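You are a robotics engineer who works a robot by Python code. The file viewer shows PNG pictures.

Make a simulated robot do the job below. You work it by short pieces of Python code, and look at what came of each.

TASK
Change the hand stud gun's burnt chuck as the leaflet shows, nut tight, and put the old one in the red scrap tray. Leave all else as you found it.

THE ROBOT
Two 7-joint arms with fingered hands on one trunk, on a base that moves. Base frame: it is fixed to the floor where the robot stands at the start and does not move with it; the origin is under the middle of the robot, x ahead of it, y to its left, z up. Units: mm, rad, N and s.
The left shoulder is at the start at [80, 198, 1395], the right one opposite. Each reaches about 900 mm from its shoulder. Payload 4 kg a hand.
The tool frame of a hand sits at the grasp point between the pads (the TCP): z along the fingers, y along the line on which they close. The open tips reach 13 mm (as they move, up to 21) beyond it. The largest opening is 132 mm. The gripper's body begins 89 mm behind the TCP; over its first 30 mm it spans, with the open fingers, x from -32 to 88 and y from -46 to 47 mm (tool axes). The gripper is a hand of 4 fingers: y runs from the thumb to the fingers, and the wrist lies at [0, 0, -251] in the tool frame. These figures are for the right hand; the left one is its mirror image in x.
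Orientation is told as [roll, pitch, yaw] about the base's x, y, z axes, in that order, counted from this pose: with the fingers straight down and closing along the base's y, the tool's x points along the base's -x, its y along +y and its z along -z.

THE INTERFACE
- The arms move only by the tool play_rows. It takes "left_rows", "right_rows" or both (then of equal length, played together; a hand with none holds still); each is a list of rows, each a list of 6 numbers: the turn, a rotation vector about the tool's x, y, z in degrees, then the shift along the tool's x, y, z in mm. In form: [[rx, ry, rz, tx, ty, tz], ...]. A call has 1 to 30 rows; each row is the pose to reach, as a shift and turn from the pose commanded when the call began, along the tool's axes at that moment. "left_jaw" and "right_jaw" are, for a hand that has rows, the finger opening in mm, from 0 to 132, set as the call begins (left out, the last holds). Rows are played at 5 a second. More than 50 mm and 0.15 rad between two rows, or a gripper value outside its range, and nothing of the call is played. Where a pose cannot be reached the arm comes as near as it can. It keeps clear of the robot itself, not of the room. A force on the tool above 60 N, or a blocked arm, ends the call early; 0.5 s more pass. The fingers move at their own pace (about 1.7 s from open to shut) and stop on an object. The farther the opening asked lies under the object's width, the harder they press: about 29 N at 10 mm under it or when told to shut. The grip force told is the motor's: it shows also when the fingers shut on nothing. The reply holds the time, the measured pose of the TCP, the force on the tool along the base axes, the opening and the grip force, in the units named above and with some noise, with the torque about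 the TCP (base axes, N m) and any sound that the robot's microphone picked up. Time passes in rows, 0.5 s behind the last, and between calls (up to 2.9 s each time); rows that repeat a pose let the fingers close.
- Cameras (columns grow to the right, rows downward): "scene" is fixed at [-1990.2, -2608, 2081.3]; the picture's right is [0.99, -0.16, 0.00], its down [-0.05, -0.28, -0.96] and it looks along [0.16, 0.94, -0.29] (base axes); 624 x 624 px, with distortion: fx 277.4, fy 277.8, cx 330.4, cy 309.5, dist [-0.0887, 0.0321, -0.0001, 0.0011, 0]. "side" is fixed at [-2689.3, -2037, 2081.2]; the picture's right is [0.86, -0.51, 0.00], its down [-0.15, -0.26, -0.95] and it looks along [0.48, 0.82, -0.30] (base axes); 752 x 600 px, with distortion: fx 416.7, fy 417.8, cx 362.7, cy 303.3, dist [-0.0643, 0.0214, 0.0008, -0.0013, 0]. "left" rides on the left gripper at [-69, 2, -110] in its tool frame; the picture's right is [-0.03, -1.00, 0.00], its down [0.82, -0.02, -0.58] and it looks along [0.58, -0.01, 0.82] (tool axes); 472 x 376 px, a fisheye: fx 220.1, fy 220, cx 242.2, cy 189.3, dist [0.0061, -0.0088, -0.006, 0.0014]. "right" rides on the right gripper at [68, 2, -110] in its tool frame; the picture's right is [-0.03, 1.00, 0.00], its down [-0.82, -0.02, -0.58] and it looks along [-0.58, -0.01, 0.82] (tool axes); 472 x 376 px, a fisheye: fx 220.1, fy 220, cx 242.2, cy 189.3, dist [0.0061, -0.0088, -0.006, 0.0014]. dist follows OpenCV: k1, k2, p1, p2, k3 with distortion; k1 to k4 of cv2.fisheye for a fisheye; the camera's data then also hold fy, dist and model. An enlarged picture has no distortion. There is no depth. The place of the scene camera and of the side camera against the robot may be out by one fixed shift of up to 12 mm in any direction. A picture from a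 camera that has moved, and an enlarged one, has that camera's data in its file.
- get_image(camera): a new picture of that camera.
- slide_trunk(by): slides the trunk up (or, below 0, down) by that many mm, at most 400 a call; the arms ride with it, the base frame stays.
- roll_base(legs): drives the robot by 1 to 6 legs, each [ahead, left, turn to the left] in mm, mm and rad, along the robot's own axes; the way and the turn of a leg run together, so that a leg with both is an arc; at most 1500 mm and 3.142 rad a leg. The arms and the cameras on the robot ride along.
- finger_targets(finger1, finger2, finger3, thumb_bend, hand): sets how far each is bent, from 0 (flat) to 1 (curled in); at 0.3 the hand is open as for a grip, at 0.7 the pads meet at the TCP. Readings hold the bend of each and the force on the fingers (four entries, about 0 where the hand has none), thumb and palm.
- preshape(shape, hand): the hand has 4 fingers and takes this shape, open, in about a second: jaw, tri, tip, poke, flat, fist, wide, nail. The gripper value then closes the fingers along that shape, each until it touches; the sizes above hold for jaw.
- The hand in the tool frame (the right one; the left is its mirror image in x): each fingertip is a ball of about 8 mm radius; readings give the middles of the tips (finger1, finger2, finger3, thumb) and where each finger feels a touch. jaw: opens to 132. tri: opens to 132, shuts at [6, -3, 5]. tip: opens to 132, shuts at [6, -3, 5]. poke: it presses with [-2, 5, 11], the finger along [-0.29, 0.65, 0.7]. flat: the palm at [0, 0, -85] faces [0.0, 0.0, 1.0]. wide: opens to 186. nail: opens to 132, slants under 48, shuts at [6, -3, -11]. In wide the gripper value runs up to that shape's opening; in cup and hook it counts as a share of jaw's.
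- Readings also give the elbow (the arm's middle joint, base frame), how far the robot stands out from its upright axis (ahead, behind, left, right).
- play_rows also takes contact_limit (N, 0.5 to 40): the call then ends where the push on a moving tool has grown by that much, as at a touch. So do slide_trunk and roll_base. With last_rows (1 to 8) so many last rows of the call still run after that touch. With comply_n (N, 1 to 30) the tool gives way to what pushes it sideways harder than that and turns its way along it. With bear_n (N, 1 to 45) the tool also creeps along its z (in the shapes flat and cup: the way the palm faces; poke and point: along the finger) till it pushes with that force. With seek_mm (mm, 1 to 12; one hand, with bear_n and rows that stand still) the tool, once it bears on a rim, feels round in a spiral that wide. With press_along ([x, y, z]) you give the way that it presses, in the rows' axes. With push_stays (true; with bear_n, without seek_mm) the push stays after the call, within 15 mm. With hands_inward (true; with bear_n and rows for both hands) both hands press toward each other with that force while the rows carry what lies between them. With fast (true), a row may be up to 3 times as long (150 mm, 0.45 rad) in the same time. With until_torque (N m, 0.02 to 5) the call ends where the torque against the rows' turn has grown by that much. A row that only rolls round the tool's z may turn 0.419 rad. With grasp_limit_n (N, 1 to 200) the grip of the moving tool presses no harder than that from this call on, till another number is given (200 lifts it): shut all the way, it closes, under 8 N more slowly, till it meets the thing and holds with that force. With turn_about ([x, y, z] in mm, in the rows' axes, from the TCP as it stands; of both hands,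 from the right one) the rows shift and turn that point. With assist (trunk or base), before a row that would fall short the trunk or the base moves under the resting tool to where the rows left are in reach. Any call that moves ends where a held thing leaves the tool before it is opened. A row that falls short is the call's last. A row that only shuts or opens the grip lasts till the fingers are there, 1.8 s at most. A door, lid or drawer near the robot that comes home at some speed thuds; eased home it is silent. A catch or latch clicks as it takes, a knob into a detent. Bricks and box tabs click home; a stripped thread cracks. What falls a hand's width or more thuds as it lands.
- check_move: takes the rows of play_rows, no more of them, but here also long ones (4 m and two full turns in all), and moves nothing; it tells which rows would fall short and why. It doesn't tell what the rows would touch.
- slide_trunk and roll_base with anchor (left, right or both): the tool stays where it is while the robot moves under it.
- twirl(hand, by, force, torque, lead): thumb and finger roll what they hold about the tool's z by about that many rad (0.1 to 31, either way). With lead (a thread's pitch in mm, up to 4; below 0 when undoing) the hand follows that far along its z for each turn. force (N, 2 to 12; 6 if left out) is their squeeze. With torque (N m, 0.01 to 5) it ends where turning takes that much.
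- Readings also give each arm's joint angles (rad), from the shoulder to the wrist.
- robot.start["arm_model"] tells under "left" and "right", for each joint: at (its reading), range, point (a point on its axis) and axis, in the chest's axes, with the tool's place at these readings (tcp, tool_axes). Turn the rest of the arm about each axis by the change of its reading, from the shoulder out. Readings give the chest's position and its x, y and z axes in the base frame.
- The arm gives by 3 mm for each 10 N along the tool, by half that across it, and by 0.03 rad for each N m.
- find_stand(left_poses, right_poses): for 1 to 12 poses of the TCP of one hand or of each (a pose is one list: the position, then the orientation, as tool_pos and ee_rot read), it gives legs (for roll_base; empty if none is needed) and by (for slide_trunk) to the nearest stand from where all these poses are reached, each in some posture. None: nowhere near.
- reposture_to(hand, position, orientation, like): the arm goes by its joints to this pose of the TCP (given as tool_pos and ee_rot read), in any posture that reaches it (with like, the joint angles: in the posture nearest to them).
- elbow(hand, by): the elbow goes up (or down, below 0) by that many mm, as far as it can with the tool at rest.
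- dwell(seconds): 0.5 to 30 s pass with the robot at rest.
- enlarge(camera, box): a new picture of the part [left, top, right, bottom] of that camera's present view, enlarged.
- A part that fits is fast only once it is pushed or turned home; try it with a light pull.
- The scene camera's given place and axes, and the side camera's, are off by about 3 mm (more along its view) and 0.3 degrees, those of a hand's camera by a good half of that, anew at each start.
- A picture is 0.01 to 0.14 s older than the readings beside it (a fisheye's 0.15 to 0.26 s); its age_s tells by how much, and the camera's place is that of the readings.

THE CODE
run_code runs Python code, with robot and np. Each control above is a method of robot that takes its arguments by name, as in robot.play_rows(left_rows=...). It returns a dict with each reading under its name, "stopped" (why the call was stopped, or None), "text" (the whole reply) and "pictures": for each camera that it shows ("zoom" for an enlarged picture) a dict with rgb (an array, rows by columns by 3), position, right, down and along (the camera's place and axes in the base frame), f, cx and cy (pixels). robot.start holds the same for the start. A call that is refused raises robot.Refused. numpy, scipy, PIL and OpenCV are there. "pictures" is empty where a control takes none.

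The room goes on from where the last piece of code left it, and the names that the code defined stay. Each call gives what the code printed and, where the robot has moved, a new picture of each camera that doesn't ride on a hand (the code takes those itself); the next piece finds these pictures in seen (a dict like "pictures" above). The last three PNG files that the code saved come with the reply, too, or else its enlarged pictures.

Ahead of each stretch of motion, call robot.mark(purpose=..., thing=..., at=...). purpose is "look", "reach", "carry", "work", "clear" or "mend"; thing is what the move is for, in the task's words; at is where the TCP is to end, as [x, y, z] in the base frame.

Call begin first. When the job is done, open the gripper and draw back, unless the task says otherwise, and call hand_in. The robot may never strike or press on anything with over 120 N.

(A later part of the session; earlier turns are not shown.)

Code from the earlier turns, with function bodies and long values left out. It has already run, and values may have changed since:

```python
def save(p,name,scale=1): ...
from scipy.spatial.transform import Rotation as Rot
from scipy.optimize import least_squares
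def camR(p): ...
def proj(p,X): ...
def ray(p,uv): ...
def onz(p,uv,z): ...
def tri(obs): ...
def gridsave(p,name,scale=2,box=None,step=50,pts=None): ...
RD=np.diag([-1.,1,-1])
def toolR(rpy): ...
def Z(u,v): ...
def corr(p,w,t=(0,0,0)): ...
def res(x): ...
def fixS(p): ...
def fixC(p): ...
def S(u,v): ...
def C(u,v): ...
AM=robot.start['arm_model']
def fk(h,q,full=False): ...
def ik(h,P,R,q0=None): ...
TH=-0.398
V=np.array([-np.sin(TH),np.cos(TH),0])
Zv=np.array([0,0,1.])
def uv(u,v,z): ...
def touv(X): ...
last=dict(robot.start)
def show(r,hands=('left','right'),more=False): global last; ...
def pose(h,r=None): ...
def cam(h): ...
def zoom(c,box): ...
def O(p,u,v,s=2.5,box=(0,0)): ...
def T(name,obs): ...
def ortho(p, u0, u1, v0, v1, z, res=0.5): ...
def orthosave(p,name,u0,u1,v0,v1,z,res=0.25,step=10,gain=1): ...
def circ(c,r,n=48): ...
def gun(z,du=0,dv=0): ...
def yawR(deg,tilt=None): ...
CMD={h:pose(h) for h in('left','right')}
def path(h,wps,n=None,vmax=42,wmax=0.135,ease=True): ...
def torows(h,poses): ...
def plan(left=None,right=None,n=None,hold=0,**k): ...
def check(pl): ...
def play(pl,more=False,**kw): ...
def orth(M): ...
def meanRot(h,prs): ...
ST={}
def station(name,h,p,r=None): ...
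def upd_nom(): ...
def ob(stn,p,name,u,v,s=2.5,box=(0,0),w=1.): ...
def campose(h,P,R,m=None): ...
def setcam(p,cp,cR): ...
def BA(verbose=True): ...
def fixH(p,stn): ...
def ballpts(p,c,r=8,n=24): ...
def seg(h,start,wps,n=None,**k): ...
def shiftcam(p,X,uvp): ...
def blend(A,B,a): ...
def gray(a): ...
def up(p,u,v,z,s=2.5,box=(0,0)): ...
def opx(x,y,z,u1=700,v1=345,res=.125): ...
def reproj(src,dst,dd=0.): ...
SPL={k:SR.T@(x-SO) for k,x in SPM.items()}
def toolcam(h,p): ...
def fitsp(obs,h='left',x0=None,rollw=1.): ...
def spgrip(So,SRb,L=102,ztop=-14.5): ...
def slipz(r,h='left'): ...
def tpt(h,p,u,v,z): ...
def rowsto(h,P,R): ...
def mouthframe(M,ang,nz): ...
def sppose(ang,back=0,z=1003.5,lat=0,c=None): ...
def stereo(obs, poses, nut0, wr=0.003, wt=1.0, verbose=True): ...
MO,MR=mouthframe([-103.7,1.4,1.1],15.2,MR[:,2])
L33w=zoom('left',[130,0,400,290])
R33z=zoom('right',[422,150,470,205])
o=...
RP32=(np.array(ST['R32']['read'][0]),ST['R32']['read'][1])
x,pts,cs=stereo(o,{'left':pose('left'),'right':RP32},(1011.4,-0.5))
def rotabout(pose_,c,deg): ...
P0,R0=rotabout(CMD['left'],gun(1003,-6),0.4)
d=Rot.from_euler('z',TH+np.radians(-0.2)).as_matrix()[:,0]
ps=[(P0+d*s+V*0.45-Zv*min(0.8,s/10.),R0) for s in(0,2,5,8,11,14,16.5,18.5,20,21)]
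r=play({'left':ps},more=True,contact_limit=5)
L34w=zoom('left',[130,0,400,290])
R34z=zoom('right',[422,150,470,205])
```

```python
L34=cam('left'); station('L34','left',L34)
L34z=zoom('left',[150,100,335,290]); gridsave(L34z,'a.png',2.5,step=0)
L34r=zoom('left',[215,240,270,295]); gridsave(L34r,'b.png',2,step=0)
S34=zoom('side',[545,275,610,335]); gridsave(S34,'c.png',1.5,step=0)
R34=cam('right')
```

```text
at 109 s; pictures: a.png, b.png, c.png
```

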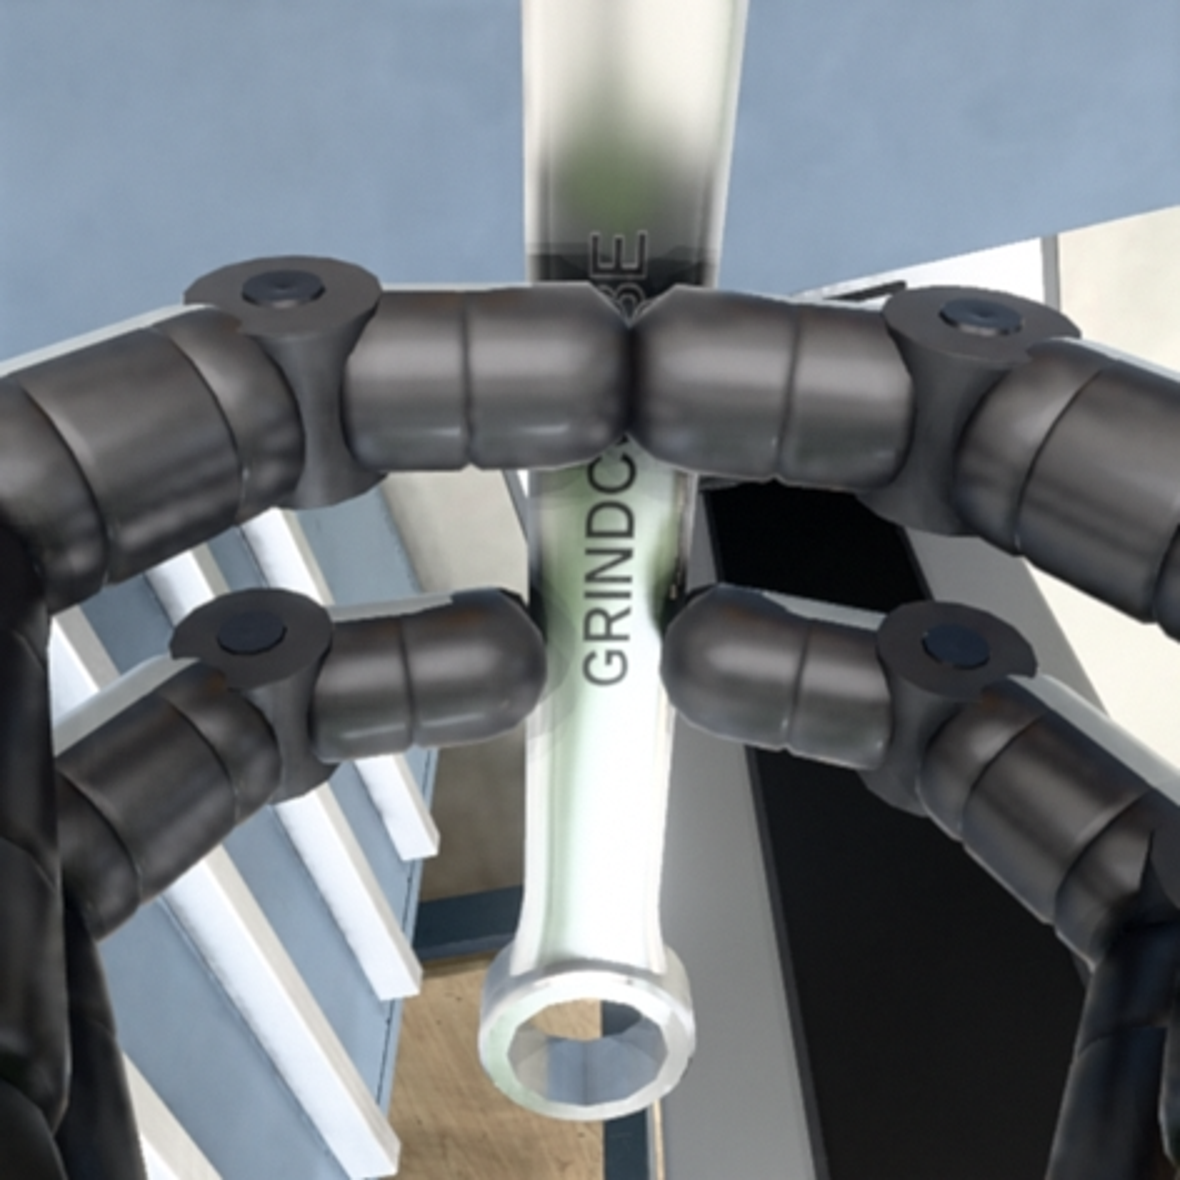

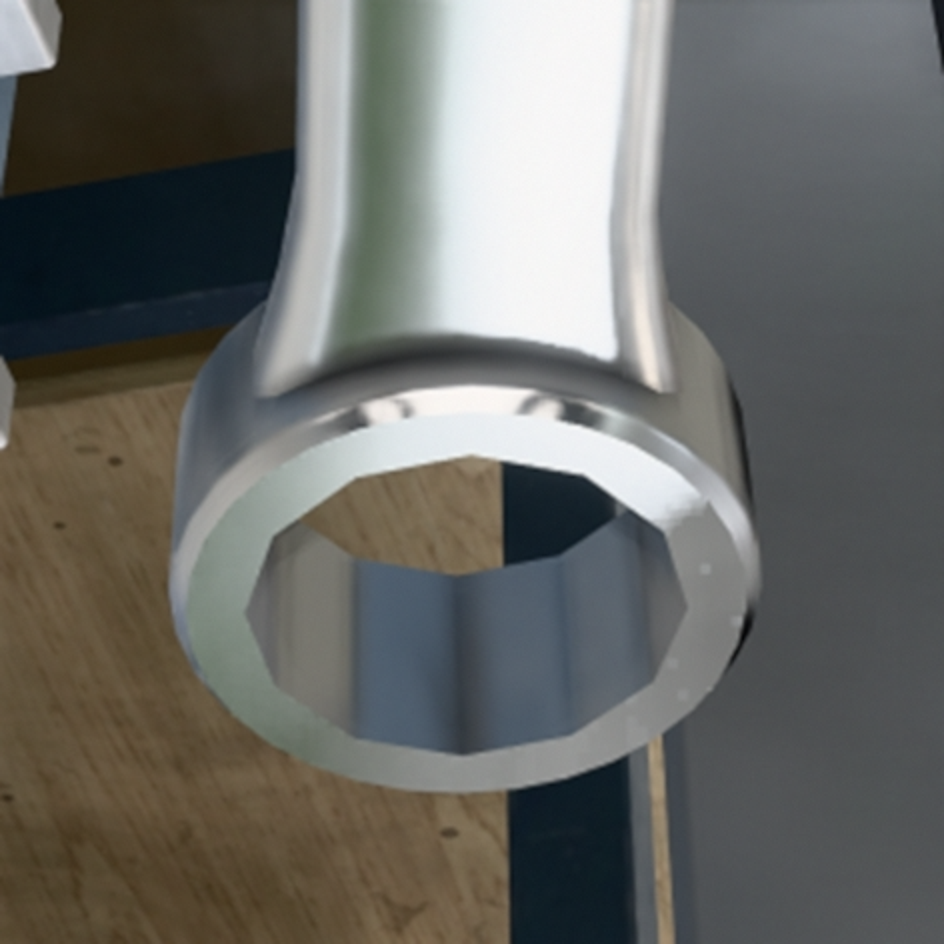

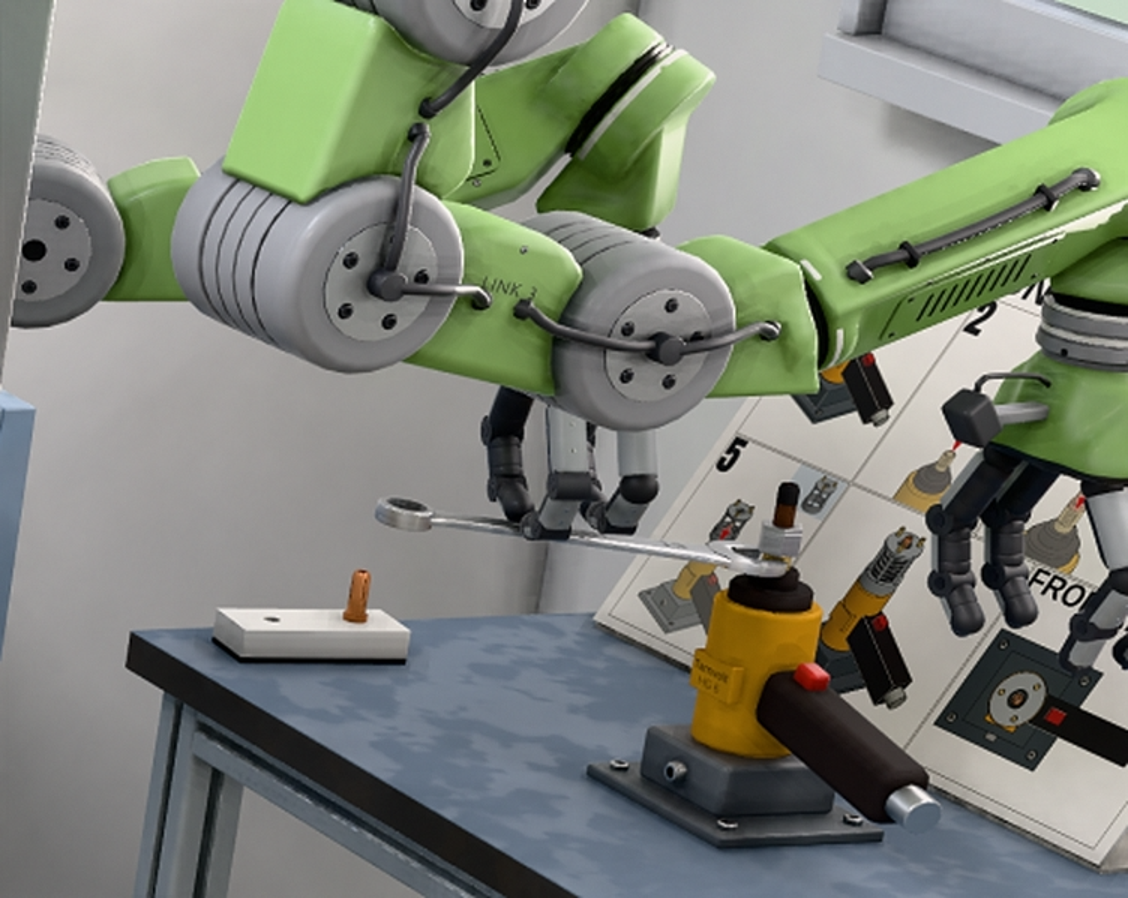

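```python
LP34=pose('left')
def fitspb(obs,x0):
    def f(x):
        R=Rot.from_rotvec(x[3:]).as_matrix(); r=[]
        for p,n,u,v,s,w in obs: r+=list(w*(proj(p,x[:3]+R@SPL[n])[0]-np.array([u/s-.5,v/s-.5])))
        return np.array(r)
    s=least_squares(f,x0); x=s.x; R=Rot.from_rotvec(x[3:]).as_matrix(); print('res',s.fun)
    print('origin',touv(x[:3]),'yaw',np.degrees(np.arctan2(R[1,0],R[0,0])-TH),'pitch',np.degrees(np.arcsin(R[2,0])),'roll',np.degrees(np.arcsin(R[2,1])))
    return x[:3],R
Lc=campose('left',LP34[0]+uv(-.2,-.8,0),LP34[1]); Rc=campose('right',*cs['right'])
a,b,c=setcam(L34w,*Lc),setcam(L34z,*Lc),setcam(R34z,*Rc)
obs=[(a,'jawB',302,366,2.5,1),(a,'jawA',412,328,2.5,1),(a,'tipB',267,177,2.5,1),(a,'neck',431,449,2.5,1),(b,'E',647,233,2.5,1),(b,'G',606,687,2.5,1),(b,'ring',587,1046,2.5,1),(c,'jawB',551,588,2.5,.5),(c,'jawA',355,553,2.5,.5),(c,'tipA',152,712,2.5,.5)]
SO,SR=fitspb(obs,np.r_[gun(995,-15),0,0,TH-.28])
for L in(85,121,150,168,186): print(L,touv(SO+SR@np.array([-L,-3.6,-3.2])), 'tool',LP34[1].T@(SO+SR@np.array([-L,-3.6,-.35])-LP34[0]))
print('ring in side',(proj(S34,SO+SR@SPL['ring'])[0]+.5)*1.5,(proj(S34,gun(1035.5))[0]+.5)*1.5)
def thick(L,side=+1,dz=0,roll=0):
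    # right hand from the right of the shank; side=+1: tool x toward the ring
    z=SR[:,1]; x=-side*SR[:,0]; R=np.stack([x,np.cross(z,x),z],1); R=Rot.from_rotvec(SR[:,0]*np.radians(roll)).as_matrix()@R
    return SO+SR@np.array([-L,-3.6,-3.2])-R[:,2]*(5-dz),R
for side in(1,-1):
  for L in(155,168):
    for roll in(0,-20):
        P,R=thick(L,side,0,roll); r_=robot.check_move(right_rows=rowsto('right',P,R)); print(side,L,roll,touv(P),r_['text'].split('\n')[0])
```

```text
res [ 1.46  1.26 -1.58  5.02  4.08  4.51 -2.31  0.51  4.49 -5.97 -1.32 -2.51 -1.68  2.33  3.39  5.87 -0.12  3.29  0.42  5.63]
origin [640.21  31.02 998.05] yaw -17.339086554878737 pitch -4.005019560608015 roll 6.730179855544767
85 [ 558.08   53.32 1000.4 ] tool [-19.82  -3.62  -3.64]
121 [ 523.8    64.02 1002.91] tool [16.02 -2.72 -6.99]
150 [ 496.18   72.64 1004.94] tool [44.88 -2.   -9.68]
168 [ 479.04   77.99 1006.2 ] tool [ 62.8   -1.55 -11.36]
186 [ 461.9    83.34 1007.45] tool [ 80.71  -1.1  -13.03]
ring in side [410.82 504.23] [789.53 482.28]
1 155 0 [ 489.9   69.4 1004.7] right hand would fall short: row 1 (row 1: joint 5 at its end (1 is at the shoulder); short by 175.0 mm and 1.047 rad; another posture of the arm reaches the last pose; with assist the robot looks for a place from which the rows are in reach)
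1 155 -20 [ 490.05   69.46 1006.43] right hand would fall short: row 1 (row 1: joint 5 at its end (1 is at the shoulder); short by 146.0 mm and 0.716 rad; another posture of the arm reaches the last pose; with assist the robot looks for a place from which the rows are in reach)
1 168 0 [ 477.52   73.26 1005.61] right hand would fall short: row 1 (row 1: joint 5 at its end (1 is at the shoulder); short by 182.0 mm and 1.047 rad; another posture of the arm reaches the last pose; with assist the robot looks for a place from which the rows are in reach)
1 168 -20 [ 477.67   73.32 1007.34] right hand would fall short: row 1 (row 1: joint 5 at its end (1 is at the shoulder); short by 151.0 mm and 0.716 rad; another posture of the arm reaches the last pose; with assist the robot looks for a place from which the rows are in reach)
-1 155 0 [ 489.9   69.4 1004.7] right hand would fall short: row 1 (row 1: joint 5 at its end (1 is at the shoulder); short by 169.0 mm and 1.606 rad; another posture of the arm reaches the last pose; with assist the robot looks for a place from which the rows are in reach)
-1 155 -20 [ 490.05   69.46 1006.43] right hand would fall short: row 1 (row 1: joint 5 at its end (1 is at the shoulder); short by 158.0 mm and 1.466 rad; another posture of the arm reaches the last pose; with assist the robot looks for a place from which the rows are in reach)
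-1 168 0 [ 477.52   73.26 1005.61] right hand would fall short: row 1 (row 1: joint 5 at its end (1 is at the shoulder); short by 175.0 mm and 1.588 rad; another posture of the arm reaches the last pose; with assist the robot looks for a place from which the rows are in reach)
-1 168 -20 [ 477.67   73.32 1007.34] right hand would fall short: row 1 (row 1: joint 4, 5 at its end (1 is at the shoulder); short by 159.0 mm and 1.449 rad; another posture of the arm reaches the last pose; with assist the robot looks for a place from which the rows are in reach)
at 112 s; pictures: scene, side
```

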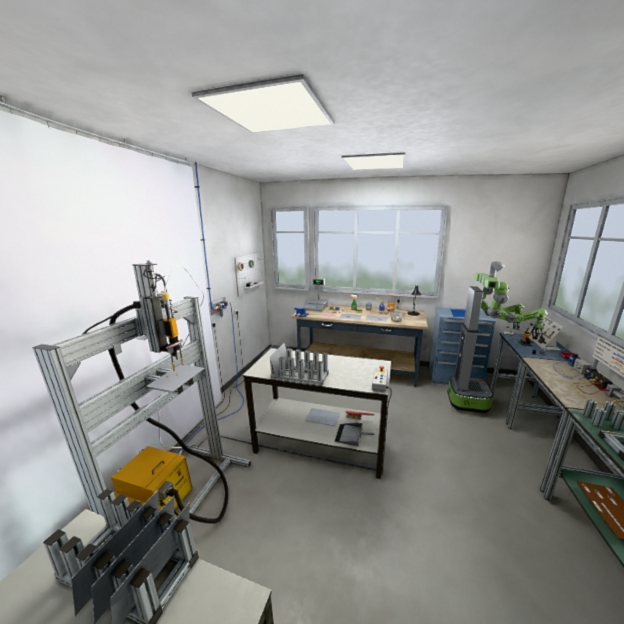

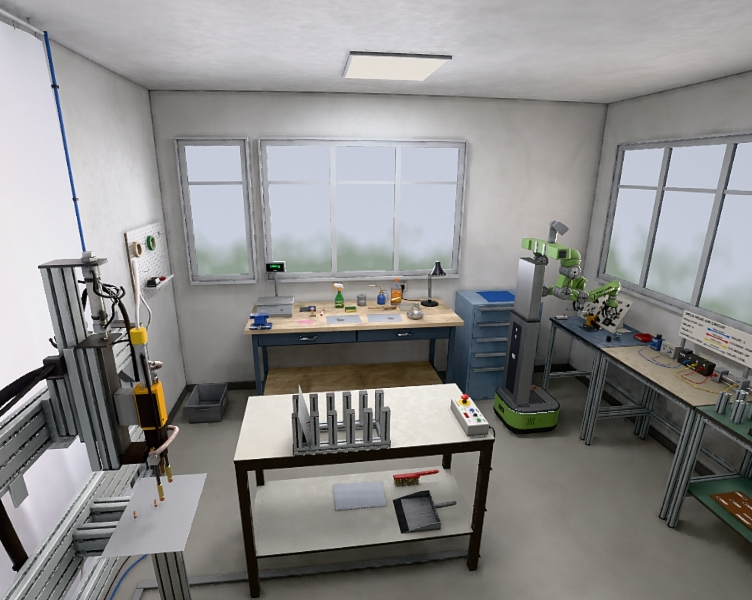

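```python
L35w=zoom('left',[130,0,400,290]); gridsave(L35w,'a.png',2.5,step=0)
R35z=zoom('right',[422,150,470,205]); gridsave(R35z,'b.png',2.5,step=0)
L35z=zoom('left',[150,100,335,290]); gridsave(L35z,'c.png',2.5,step=0)
r=robot.get_image(camera='left'); print(r['text'][:1200])
```

```text
taken
at 116 s; pictures: a.png, b.png, c.png
```

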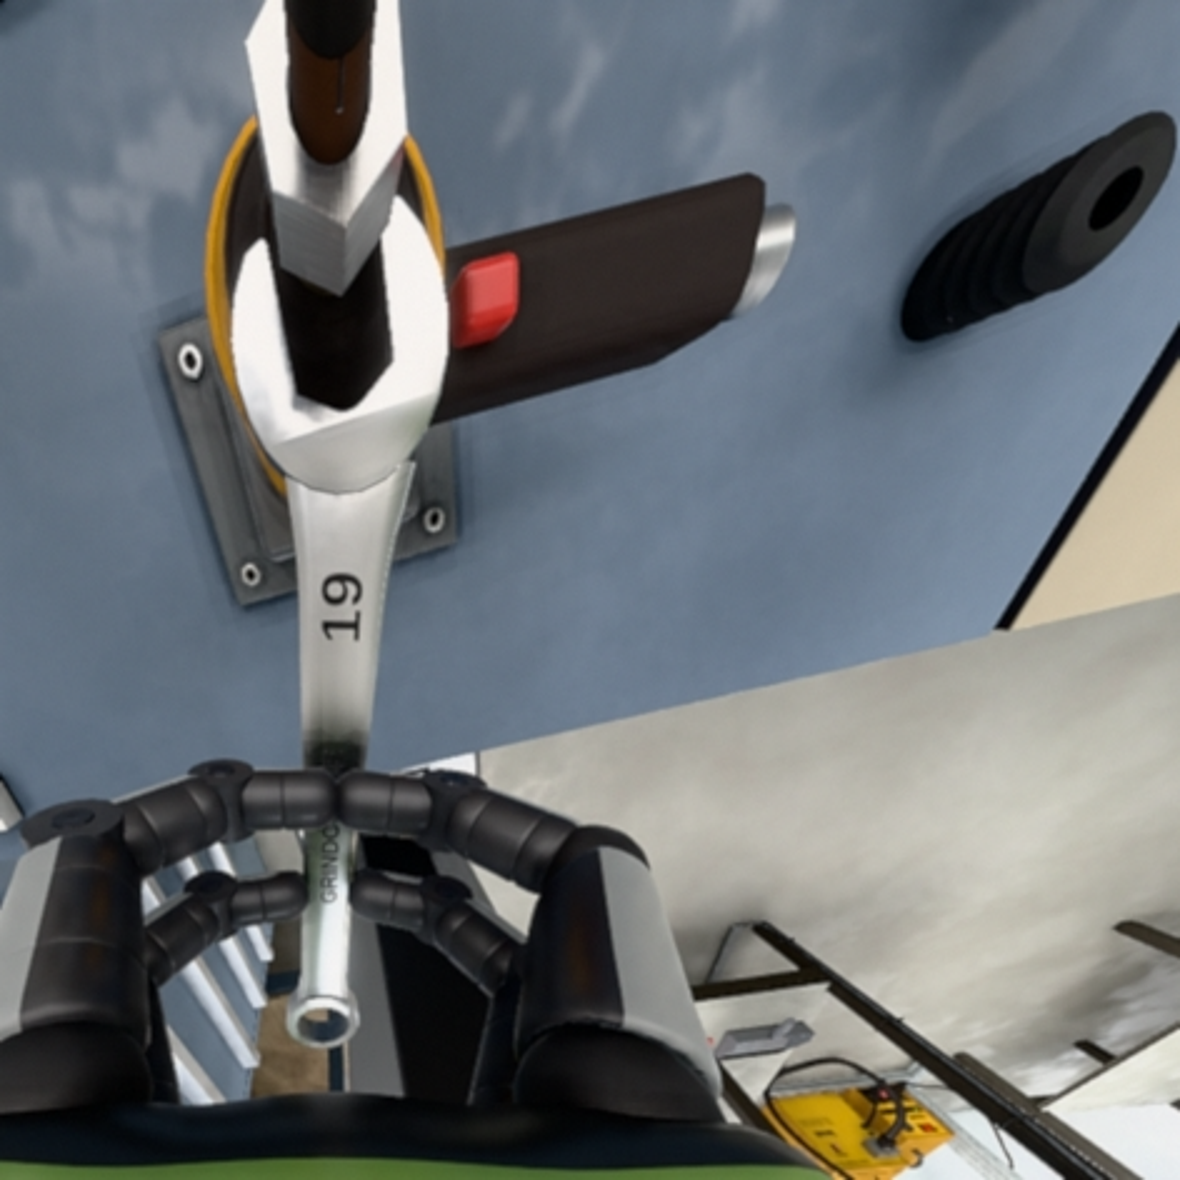

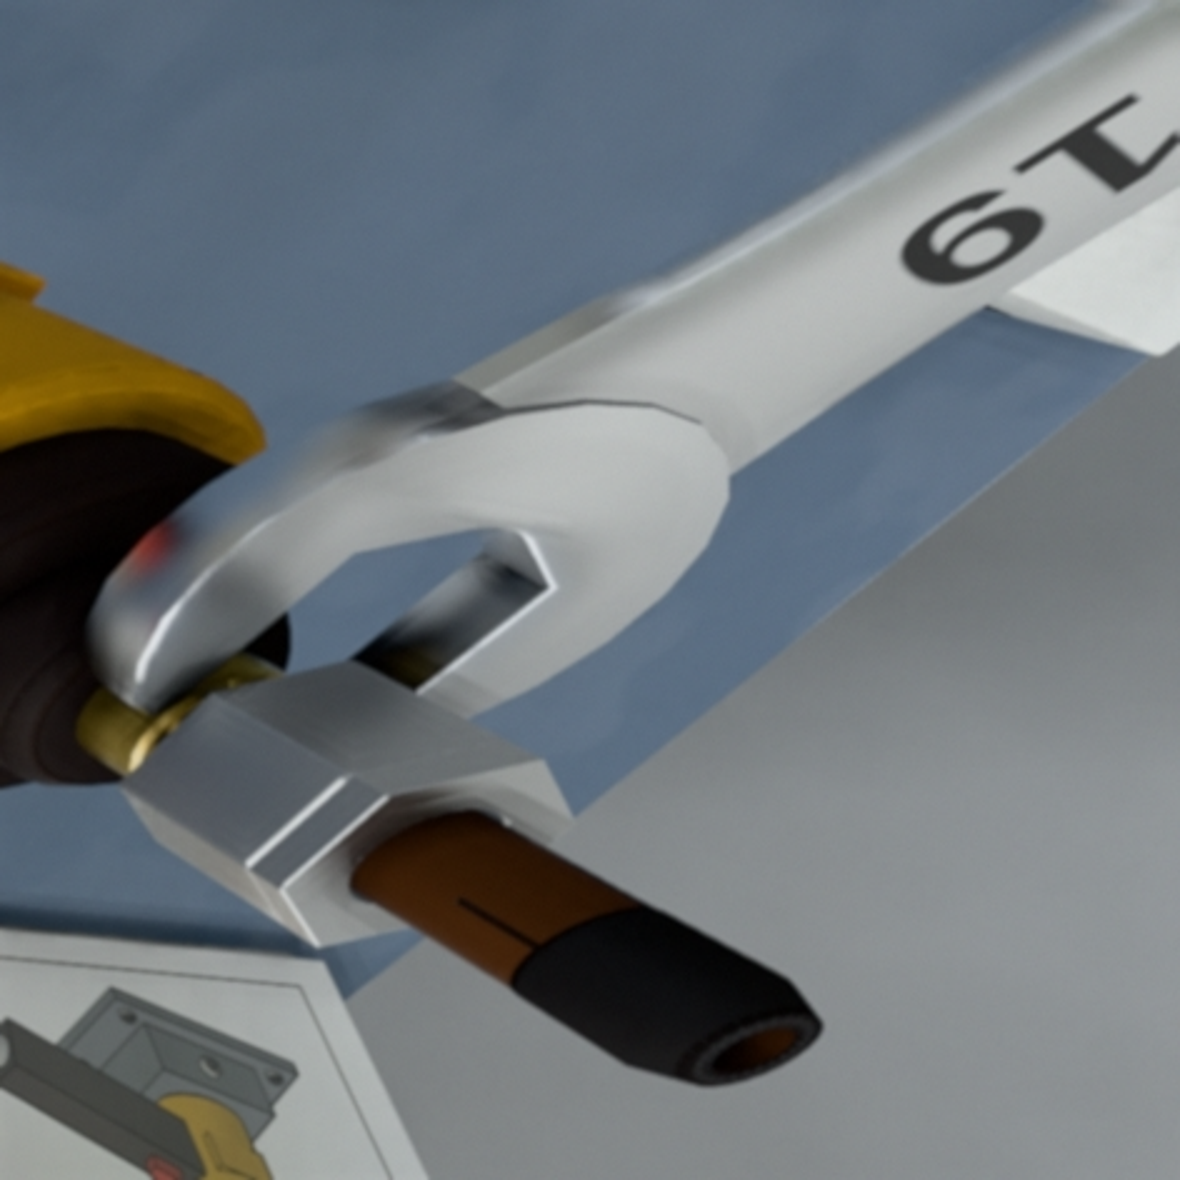

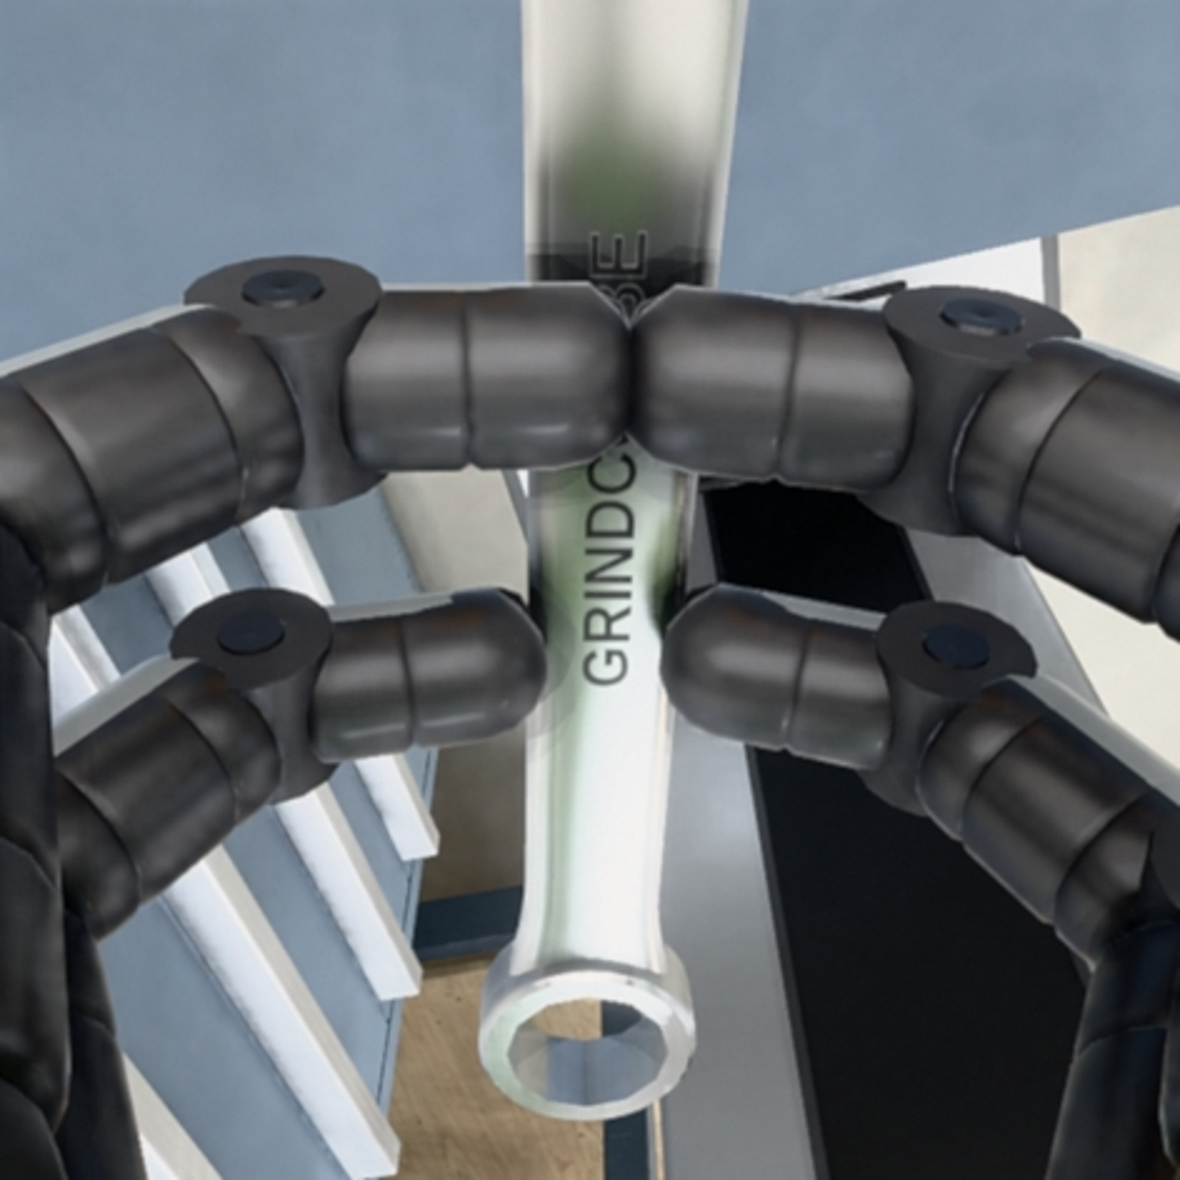

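```python
a,b,c=setcam(L35w,*Lc),setcam(L35z,*Lc),setcam(R35z,*Rc)
obs=[(a,'jawB',297,395,2.5,1),(a,'jawA',392,360,2.5,1),(a,'tipB',263,238,2.5,1),(a,'tipA',397,195,2.5,1),(a,'neck',415,463,2.5,1),(b,'E',647,233,2.5,1),(b,'G',606,687,2.5,1),(b,'ring',587,1046,2.5,1),(c,'jawB',551,588,2.5,.5),(c,'jawA',355,553,2.5,.5),(c,'tipA',152,712,2.5,.5)]
SO,SR=fitspb(obs,np.r_[gun(995,-15),0,0,TH-.28])
for L in(85,121,150,168,186): print(L,touv(SO+SR@np.array([-L,-3.6,-3.2])), 'tool',LP34[1].T@(SO+SR@np.array([-L,-3.6,-.35])-LP34[0]))
print('ring in side',(proj(S34,SO+SR@SPL['ring'])[0]+.5)*1.5,(proj(S34,gun(1035.5))[0]+.5)*1.5)
CP=np.array(last['chest position']); CR=np.array(last['chest axes']).T
def ikb(h,P,R,q0=None,dz=0): return ik(h,CR.T@(P-CP-Zv*dz),CR.T@R,q0)
def ptsb(h,q,dz=0): return np.array([touv(CP+Zv*dz+CR@p) for p in fk(h,q,True)[2]])
print(AM['right']['range']); print(ptsb('right',last['right_joint angles'])); print(ptsb('left',last['left_joint angles']))
rng=np.random.default_rng(0); rg=np.array(AM['right']['range'])
for side in(1,-1):
    P,R=thick(168,side); sols=[]
    for k in range(40):
        q,e=ikb('right',P,R,rng.uniform(rg[:,0],rg[:,1]))
        if e<3 and all(np.abs(q-s).max()>.45 for s in sols): sols.append(q)
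    print('side',side)
    for q in sols: print(q,'elbow',ptsb('right',q)[3],'wrist',ptsb('right',q)[5])
```

```text
res [ 0.58  0.58  1.77  1.16  2.68 -0.77 -5.75 -1.98  0.6   0.67  1.34 -1.06 -1.02 -1.96 -0.29  1.49  0.48 -1.69  0.53 -1.76  0.78 -0.02]
origin [638.6   33.13 994.44] yaw -16.573039424597408 pitch -4.520668264764533 roll 1.4551394806104065
85 [556.13  54.01 997.86] tool [-17.73  -3.2   -1.17]
121 [ 521.73   64.24 1000.7 ] tool [18.08 -2.79 -4.84]
150 [ 494.03   72.49 1002.98] tool [46.92 -2.46 -7.79]
168 [ 476.83   77.61 1004.4 ] tool [64.83 -2.25 -9.62]
186 [ 459.63   82.73 1005.82] tool [ 82.74  -2.04 -11.45]
ring in side [407.1  507.04] [789.53 482.28]
[[-1.8675, 1.8675], [-1.15192, 2.16421], [-0.45379, 1.65806], [0.03491, 2.56563], [-2.86234, 2.86234], [-2.86234, 2.86234], [-3.00197, 3.00197]]
[[ 231.13 -189.26 1509.95]
 [ 230.96 -189.19 1409.85]
 [ 190.68 -190.99 1246.84]
 [ 356.77 -183.4  1203.89]
 [ 460.77 -178.64 1202.5 ]
 [ 656.09 -169.92 1271.84]
 [ 656.43 -169.83 1201.84]]
[[ 229.81  205.83 1510.06]
 [ 229.67  205.81 1409.96]
 [ 152.03  241.39 1265.4 ]
 [ 270.38  187.16 1153.32]
 [ 364.57  143.99 1162.78]
 [ 534.84   65.95 1252.07]
 [ 536.38   64.82 1182.09]]
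side 1
[-0.12 -0.77  0.6   1.46 -1.82  1.4   0.93] elbow [ 122.51 -202.29 1117.66] wrist [ 403.3  -167.83  997.82]
[-0.12 -1.02  1.14  1.01  2.19 -1.43 -1.56] elbow [ 144.16 -199.74 1159.92] wrist [ 403.3  -167.84  998.  ]
[-0.12 -0.4  -0.12  1.9  -1.85  1.38  1.03] elbow [ 113.06 -203.43 1092.06] wrist [ 403.31 -167.83  997.82]
[-0.12 -0.65  0.38  1.61  2.1  -1.39 -1.37] elbow [ 117.63 -202.98 1105.47] wrist [ 403.28 -167.84  997.99]
[-0.12 -0.42 -0.09  1.88  2.07 -1.38 -1.32] elbow [ 113.09 -203.54 1092.34] wrist [ 403.28 -167.83  997.99]
[-0.12 -0.99  1.06  1.09 -1.78  1.43  0.79] elbow [ 139.95 -200.18 1152.74] wrist [ 403.29 -167.83  997.82]
side -1
[-0.12 -0.67  0.41  1.59  2.1  -1.39  1.77] elbow [ 118.08 -202.98 1107.09] wrist [ 403.11 -167.78  997.96]
[-0.12 -0.32 -0.29  1.98 -1.85  1.38 -2.11] elbow [ 112.88 -203.51 1091.97] wrist [ 403.13 -167.78  997.79]
[-0.12 -0.85  0.77  1.33 -1.81  1.41 -2.25] elbow [ 127.3  -201.75 1128.82] wrist [ 403.12 -167.78  997.79]
[-0.12 -0.34 -0.25  1.97  2.07 -1.38  1.82] elbow [ 112.78 -203.63 1091.83] wrist [ 403.1  -167.78  997.96]
[-0.12 -1.14  1.48  0.66  2.25 -1.47  1.45] elbow [ 168.08 -196.84 1193.66] wrist [ 403.13 -167.79  997.97]
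[-0.12 -0.61  0.28  1.67 -1.84  1.39 -2.14] elbow [ 116.08 -203.12 1101.48] wrist [ 403.13 -167.78  997.79]
at 116 s; pictures: none, as the robot has not moved
```

```python
def fkb(h,q):
    P,R=fk(h,q); return CP+CR@P,CR@R
qr=np.array(last['right_joint angles'])
for side,q0 in((1,[-0.12,-1.02,1.14,1.01,2.19,-1.43,-1.56]),(1,[-0.12,-0.99,1.06,1.09,-1.78,1.43,0.79]),(-1,[-0.12,-1.0,1.14,1.0,2.2,-1.43,1.6])):
    P,R=thick(170,side); P=P-R[:,2]*70
    q,e=ikb('right',P,R,q0); print('side',side,q,e)
    for a in np.linspace(0,1,9):
        qq=qr+(q-qr)*a; Pp,Rr=fkb('right',qq); print('  ',touv(Pp),'z',touv(Rr[:,2]),'x',touv(Rr[:,0]),'wrist',ptsb('right',qq)[5])
print(np.array(AM['right']['axis']),AM['right']['at'])
```

```text
side 1 [ 0.29 -1.09  1.18  1.01  2.22 -1.93 -1.34] 0.0007285729474312725
   [ 657.11 -169.85 1020.54] z [ 0.  0. -1.] x [-0.99 -0.17 -0.  ] wrist [ 656.09 -169.92 1271.84]
   [ 694.98 -269.89  994.8 ] z [ 0.23 -0.33 -0.92] x [-0.79 -0.61  0.02] wrist [ 638.1  -187.85 1225.42]
   [ 737.27 -330.85 1002.65] z [ 0.49 -0.5  -0.71] x [-0.45 -0.85  0.29] wrist [ 614.3  -204.05 1181.4 ]
   [ 772.33 -341.02 1026.63] z [ 0.74 -0.49 -0.45] x [-0.09 -0.75  0.66] wrist [ 585.12 -217.86 1140.36]
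   [ 785.7  -301.6  1049.76] z [ 0.93 -0.29 -0.21] x [ 0.1  -0.36  0.93] wrist [ 551.13 -228.72 1102.82]
   [ 763.89 -225.6  1060.41] z [ 1.    0.04 -0.04] x [0.03 0.14 0.99] wrist [ 512.97 -236.13 1069.26]
   [ 698.94 -133.98 1054.26] z [0.91 0.42 0.06] x [-0.28  0.5   0.82] wrist [ 471.4  -239.69 1040.1 ]
   [ 591.79  -50.05 1033.29] z [0.66 0.75 0.07] x [-0.68  0.55  0.49] wrist [ 427.22 -239.14 1015.7 ]
   [ 453.37    6.36 1002.65] z [0.29 0.96 0.03] x [-0.96  0.28  0.08] wrist [ 381.28 -234.29  996.37]
side 1 [ 0.29 -1.02  1.02  1.14 -2.17  1.93  0.6 ] 0.000968500470383917
   [ 657.11 -169.85 1020.54] z [ 0.  0. -1.] x [-0.99 -0.17 -0.  ] wrist [ 656.09 -169.92 1271.84]
   [ 614.65 -322.09 1014.17] z [-0.09 -0.53 -0.84] x [-1.    0.03  0.09] wrist [ 638.49 -187.87 1225.28]
   [ 554.61 -426.51 1080.94] z [-0.24 -0.89 -0.4 ] x [-0.97  0.2   0.13] wrist [ 614.94 -204.07 1181.09]
   [ 507.42 -452.12 1186.04] z [-0.31 -0.93  0.18] x [-0.93  0.34  0.12] wrist [ 585.87 -217.89 1139.86]
   [ 491.28 -396.4  1279.3 ] z [-0.24 -0.67  0.71] x [-0.9   0.42  0.09] wrist [ 551.86 -228.75 1102.17]
   [ 502.77 -283.46 1315.09] z [-0.04 -0.19  0.98] x [-0.89  0.45  0.05] wrist [ 513.59 -236.16 1068.52]
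   [ 518.94 -153.23 1270.59] z [0.19 0.34 0.92] x [-0.9   0.43  0.02] wrist [ 471.82 -239.72 1039.39]
   [ 509.58  -46.79 1154.46] z [0.33 0.77 0.55] x [-0.93  0.38  0.03] wrist [ 427.41 -239.15 1015.18]
   [ 453.37    6.36 1002.65] z [0.29 0.96 0.03] x [-0.96  0.28  0.08] wrist [ 381.27 -234.28  996.21]
side -1 [ 0.29 -1.09  1.18  1.01  2.22 -1.93  1.8 ] 0.0007178528478854128
   [ 657.11 -169.85 1020.54] z [ 0.  0. -1.] x [-0.99 -0.17 -0.  ] wrist [ 656.09 -169.92 1271.84]
   [ 694.98 -269.86  994.76] z [ 0.23 -0.33 -0.92] x [-0.95 -0.28 -0.13] wrist [ 638.1  -187.85 1225.4 ]
   [ 737.24 -330.81 1002.58] z [ 0.49 -0.5  -0.71] x [-0.85 -0.47 -0.25] wrist [ 614.28 -204.05 1181.36]
   [ 772.27 -341.02 1026.54] z [ 0.75 -0.49 -0.45] x [-0.65 -0.7  -0.31] wrist [ 585.08 -217.86 1140.31]
   [ 785.61 -301.65 1049.67] z [ 0.93 -0.29 -0.21] x [-0.34 -0.89 -0.3 ] wrist [ 551.06 -228.71 1102.76]
   [ 763.81 -225.7  1060.35] z [ 1.    0.04 -0.03] x [ 0.03 -0.97 -0.25] wrist [ 512.88 -236.11 1069.19]
   [ 698.88 -134.09 1054.24] z [0.91 0.42 0.06] x [ 0.42 -0.89 -0.18] wrist [ 471.28 -239.67 1040.04]
   [ 591.77  -50.12 1033.29] z [0.65 0.75 0.07] x [ 0.75 -0.65 -0.11] wrist [ 427.07 -239.1  1015.65]
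   [ 453.37    6.36 1002.65] z [0.29 0.96 0.03] x [ 0.96 -0.28 -0.08] wrist [ 381.1  -234.24  996.34]
[[ 0.   -0.   -1.  ]
 [-0.36 -0.93  0.  ]
 [-0.36 -0.93  0.  ]
 [-0.36 -0.93  0.  ]
 [ 0.83 -0.33  0.45]
 [ 0.87 -0.01 -0.5 ]
 [ 0.   -0.   -1.  ]] [0.37228, -0.72239, 1.18264, 1.57516, 1.9333, 2.76687, -0.00995]
at 116 s; pictures: none, as the robot has not moved
```

```python
from scipy.optimize import minimize
from math import comb
Pg,Rg=thick(170,1); Ppre=Pg-Rg[:,2]*75
qg,e=ikb('right',Ppre,Rg,[0.29,-1.09,1.18,1.01,2.22,-1.93,-1.34]); print(qg,e)
def bez(C,ts):
    n=len(C)-1; return np.array([sum(comb(n,i)*t**i*(1-t)**(n-i)*C[i] for i in range(n+1)) for t in ts])
ts=np.linspace(0,1,15)
def resid(x):
    C=np.vstack([qr,x.reshape(-1,7),qg]); Q=bez(C,ts); F=[fkb('right',q) for q in Q]; r=[]
    for i in range(len(F)-1):
        r+=list((F[i+1][0]-F[i][0])/42); r+=list(Rot.from_matrix(F[i+1][1]@F[i][1].T).as_rotvec()/0.135); r+=list((Q[i+1]-Q[i])/0.4)
    for (P,R),q in zip(F,Q):
        p=touv(P); r.append(max(0,1000-p[2])/5); r.append(max(0,130-np.hypot(p[0]-654,p[1]-32))/5); r.append(max(0,105-np.hypot(p[0]-535,p[1]-62))/5)
        r+=list(np.maximum(0,q-rg[:,1]+.12)*30)+list(np.maximum(0,rg[:,0]+.12-q)*30)
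    return np.array(r)
x0=np.array([qr+(qg-qr)*a for a in(.25,.5,.75)]).ravel()
s=least_squares(resid,x0,max_nfev=15)
C=np.vstack([qr,s.x.reshape(-1,7),qg]); Q=bez(C,np.linspace(0,1,25))
F=[fkb('right',q) for q in Q]
for q,(P,R) in zip(Q[::2],F[::2]): print(q,touv(P),touv(R[:,2]))
print(max(Rot.from_matrix(F[i+1][1]@F[i][1].T).magnitude() for i in range(24)),max(np.linalg.norm(F[i+1][0]-F[i][0]) for i in range(24)))
check({'right':F[1:]})
```

```text
[ 0.33 -1.09  1.18  1.    2.22 -1.97 -1.32] 5.9606573746343904e-05
[-0.04 -0.24  1.35  0.81  2.19  2.46  0.49] [ 657.11 -169.85 1020.54] [ 0.  0. -1.]
[-0.17 -0.42  1.37  0.97  2.13  2.18  0.41] [ 660.88 -177.46 1014.02] [ 0.19 -0.21 -0.96]
[-0.25 -0.59  1.31  1.16  2.11  1.87  0.3 ] [ 665.61 -187.84 1010.03] [ 0.4  -0.33 -0.85]
[-0.28 -0.74  1.21  1.34  2.13  1.51  0.19] [ 669.56 -197.8  1010.98] [ 0.6  -0.37 -0.71]
[-0.26 -0.86  1.09  1.48  2.17  1.11  0.07] [ 670.14 -201.83 1016.57] [ 0.78 -0.31 -0.55]
[-0.2  -0.95  0.98  1.57  2.23  0.67 -0.07] [ 664.13 -195.82 1023.72] [ 0.91 -0.19 -0.38]
[-0.09 -1.01  0.89  1.6   2.29  0.2  -0.22] [ 648.97 -179.54 1029.36] [ 0.98 -0.03 -0.22]
[ 0.04 -1.03  0.82  1.55  2.36 -0.29 -0.38] [ 624.17 -155.61 1032.18] [ 0.99  0.15 -0.06]
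[ 0.18 -1.03  0.8   1.45  2.41 -0.77 -0.54] [ 591.76 -126.84 1031.58] [0.94 0.33 0.07]
[ 0.3  -1.02  0.83  1.31  2.44 -1.21 -0.72] [ 555.45  -95.16 1026.51] [0.84 0.51 0.17]
[ 0.39 -1.01  0.9   1.16  2.42 -1.59 -0.91] [ 518.79  -62.41 1016.95] [0.7  0.69 0.2 ]
[ 0.41 -1.03  1.02  1.05  2.36 -1.85 -1.11] [ 483.79  -30.45 1006.38] [0.51 0.85 0.15]
[ 0.33 -1.09  1.18  1.    2.22 -1.97 -1.32] [ 451.94    1.57 1002.53] [0.29 0.96 0.03]
0.22063860291459256 25.048156022968705
24 rows: right hand would fall short: row 16, 17, 18, 19, 20, 21, 22, 23, 24 (row 16: joint 5 at its end (1 is at the shoulder); short by 23.0 mm and 5.952 rad; the last pose is in reach with the trunk moved by -300.0 mm; with assist the robot looks for a place from which the rows are in reach)
right fingertips at the last pose, as now bent (base frame): [[406.0, -160.0, 1035.0], [434.0, -183.0, 1032.0], [431.0, -178.0, 967.0], [403.0, -155.0, 969.0]]
at 118 s; pictures: scene, side
```

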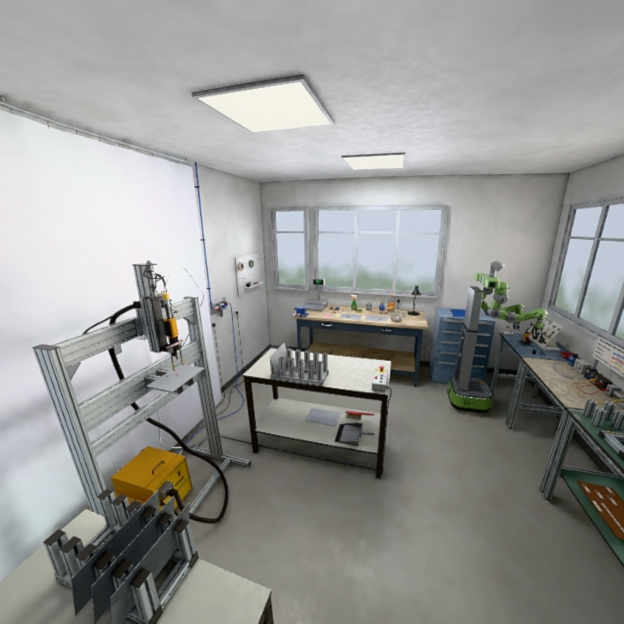

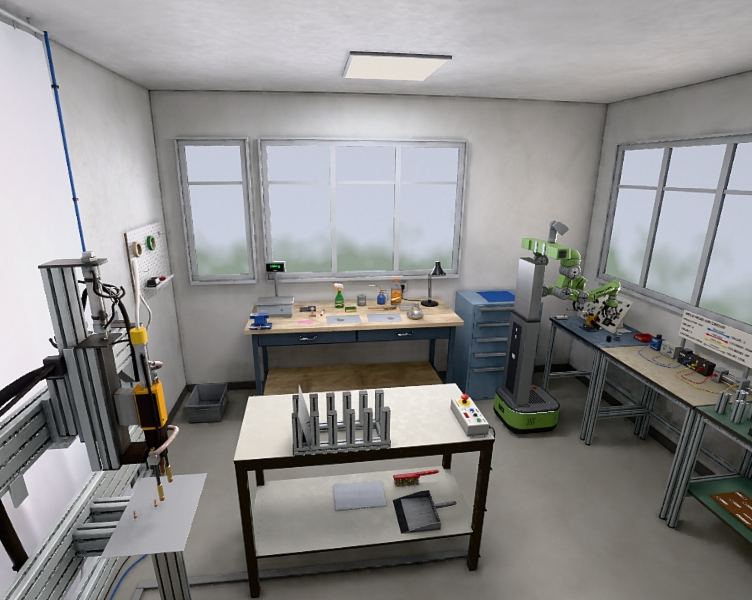

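```python
def jl(q0,q1,h='right',n=9):
    F=[fkb(h,q0+(q1-q0)*a) for a in np.linspace(0,1,n)]; A,B=F[0][0],F[-1][0]; d=(B-A)/np.linalg.norm(B-A)
    dev=[np.linalg.norm(P-(A+d*np.clip((P-A)@d,0,np.linalg.norm(B-A)))) for P,R in F]
    print('dev',round(max(dev)),[tuple(np.round(touv(P)).astype(int).tolist()) for P,R in F])
for i in(16,18,20,22,24):
    print(i,Q[i]); jl(qr,Q[i])
def torpy(R):
    e=Rot.from_matrix(R@RD.T).as_euler('xyz'); assert np.abs(toolR(e)-R).max()<1e-6; return [float(x) for x in e]
print(torpy(Rg))
for st in(6,8):
    print('from',st); jl(Q[st],Q[20]); jl(Q[st],Q[24])
```

```text
16 [ 0.18 -1.03  0.8   1.45  2.41 -0.77 -0.54]
dev 170 [(657, -170, 1021), (674, -239, 982), (693, -289, 962), (710, -316, 958), (720, -317, 964), (716, -294, 977), (696, -250, 994), (654, -192, 1013), (592, -127, 1032)]
18 [ 0.3  -1.02  0.83  1.31  2.44 -1.21 -0.72]
dev 191 [(657, -170, 1021), (680, -253, 981), (705, -311, 965), (726, -339, 964), (736, -334, 974), (728, -299, 988), (697, -242, 1002), (639, -170, 1016), (555, -95, 1027)]
20 [ 0.39 -1.01  0.9   1.16  2.42 -1.59 -0.91]
dev 208 [(657, -170, 1021), (686, -264, 983), (717, -329, 972), (743, -355, 978), (753, -342, 991), (740, -295, 1005), (697, -224, 1015), (622, -142, 1019), (519, -62, 1017)]
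22 [ 0.41 -1.03  1.02  1.05  2.36 -1.85 -1.11]
dev 216 [(657, -170, 1021), (692, -271, 988), (729, -338, 985), (758, -359, 999), (770, -335, 1017), (752, -274, 1029), (697, -191, 1032), (606, -105, 1024), (484, -30, 1006)]
24 [ 0.33 -1.09  1.18  1.    2.22 -1.97 -1.32]
dev 211 [(657, -170, 1021), (695, -272, 995), (738, -335, 1004), (773, -346, 1029), (785, -307, 1052), (763, -232, 1063), (698, -140, 1056), (590, -55, 1035), (452, 2, 1003)]
[1.5962725763477383, 0.07890054561056004, -0.6872541050220513]
from 6
dev 66 [(670, -198, 1011), (701, -226, 1018), (719, -235, 1026), (724, -229, 1032), (713, -209, 1035), (686, -179, 1035), (644, -142, 1032), (587, -103, 1026), (519, -62, 1017)]
dev 100 [(670, -198, 1011), (711, -222, 1035), (736, -221, 1059), (742, -197, 1075), (726, -157, 1080), (687, -110, 1074), (626, -63, 1057), (546, -24, 1032), (452, 2, 1003)]
from 8
dev 35 [(670, -202, 1017), (690, -211, 1025), (700, -208, 1032), (698, -196, 1037), (684, -177, 1038), (658, -152, 1037), (621, -123, 1033), (574, -93, 1026), (519, -62, 1017)]
dev 93 [(670, -202, 1017), (699, -204, 1041), (713, -189, 1061), (710, -160, 1073), (690, -124, 1075), (652, -84, 1068), (598, -47, 1052), (530, -18, 1029), (452, 2, 1003)]
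at 118 s; pictures: none, as the robot has not moved
```

```python
Q1=bez(C,np.array([.015,.045,.08,.115,.15,.185,.22,.255,.29,.32,1/3.]))
pl={'right':[fkb('right',q) for q in Q1]}
check(pl)
Pm,Rm=fkb('right',Q[20])
robot.mark(purpose='mend',thing='spanner: take it across its flat faces with the right hand',at=[float(x) for x in Pm])
r=play(pl,more=True,right_jaw=38)
qn=np.array(r['right_joint angles']); qt,e=ikb('right',Pm,Rm,Q[20]); jl(qn,qt)
```

```text
11 rows: every row is in reach
right fingertips at the last pose, as now bent (base frame): [[510.0, -461.0, 996.0], [527.0, -433.0, 982.0], [570.0, -434.0, 1032.0], [554.0, -463.0, 1045.0]]
Traceback (most recent call last):
  File "code86", line 6, in <module>
    r=play(pl,more=True,right_jaw=38)
  File "code12", line 51, in play
    r=robot.play_rows(**{h+'_rows':[[float(x) for x in row] for row in torows(h,ps)] for h,ps in pl.items()},**kw)
Refused: row 2 steps farther than a row can; nothing moved
at 120 s; pictures: scene, side
```

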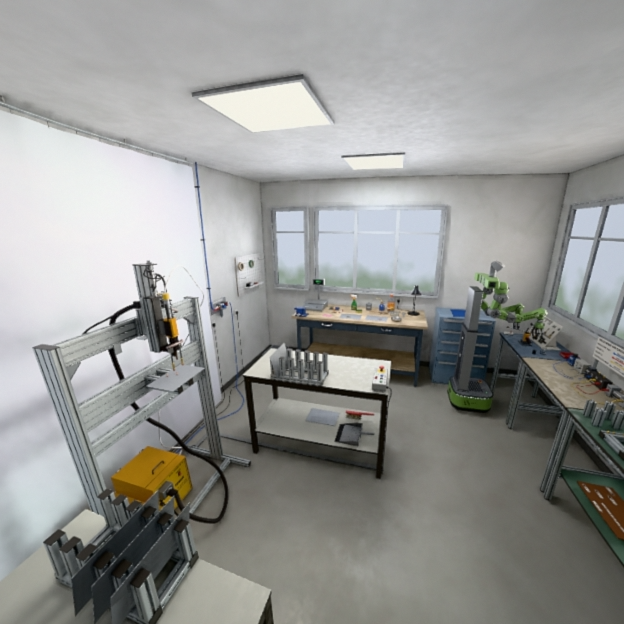

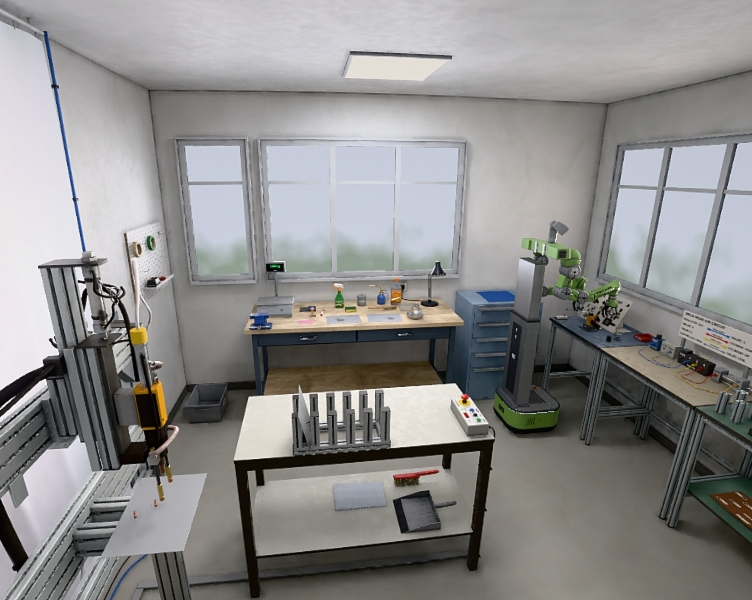

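```python
pl=plan(right=[fkb('right',q) for q in Q[[3,6,8]]])
check(pl)
robot.mark(purpose='mend',thing='spanner: take it across its flat faces with the right hand',at=[float(x) for x in Pm])
r=play(pl,more=True,right_jaw=38)
qn=np.array(r['right_joint angles']); qt,e=ikb('right',Pm,Rm,Q[20]); jl(qn,qt)
```

```text
15 rows: every row is in reach
right fingertips at the last pose, as now bent (base frame): [[510.0, -461.0, 996.0], [527.0, -433.0, 982.0], [570.0, -434.0, 1032.0], [554.0, -463.0, 1045.0]]
t 125.4 stopped: None
right pos [537.1, -443.4, 1016.8] uv [ 666.97 -200.58 1016.8 ] rot [-0.948, 0.377, 1.049] F [0.8, 0.2, 0.2] M [0.0, 0.02, 0.03] open 37.3 grip 0.1
   q [-0.267, -0.881, 1.112, 1.48, 2.159, 1.107, 0.086] tips [[18.4, 26.5, 5.1], [-17.8, 27.3, 5.6], [-17.6, -26.7, 4.7], [18.3, -26.6, 5.0]] ff [0.0, 0.1, 0.1, 0.1, 0.0, 0.1] bend [0.59, 0.58, 0.59, 0.59]
  | left_touch: [-, [16.8, 7.6, -4.1], [16.1, -9.6, -4.1], -]
   err [-3.17  1.25  0.23] [-0.02 -0.35 -0.04]
dev 35 [(668, -201, 1018), (689, -209, 1026), (698, -206, 1033), (696, -194, 1037), (682, -175, 1038), (657, -150, 1037), (620, -122, 1032), (573, -92, 1026), (519, -62, 1017)]
at 125 s; pictures: scene, side
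```

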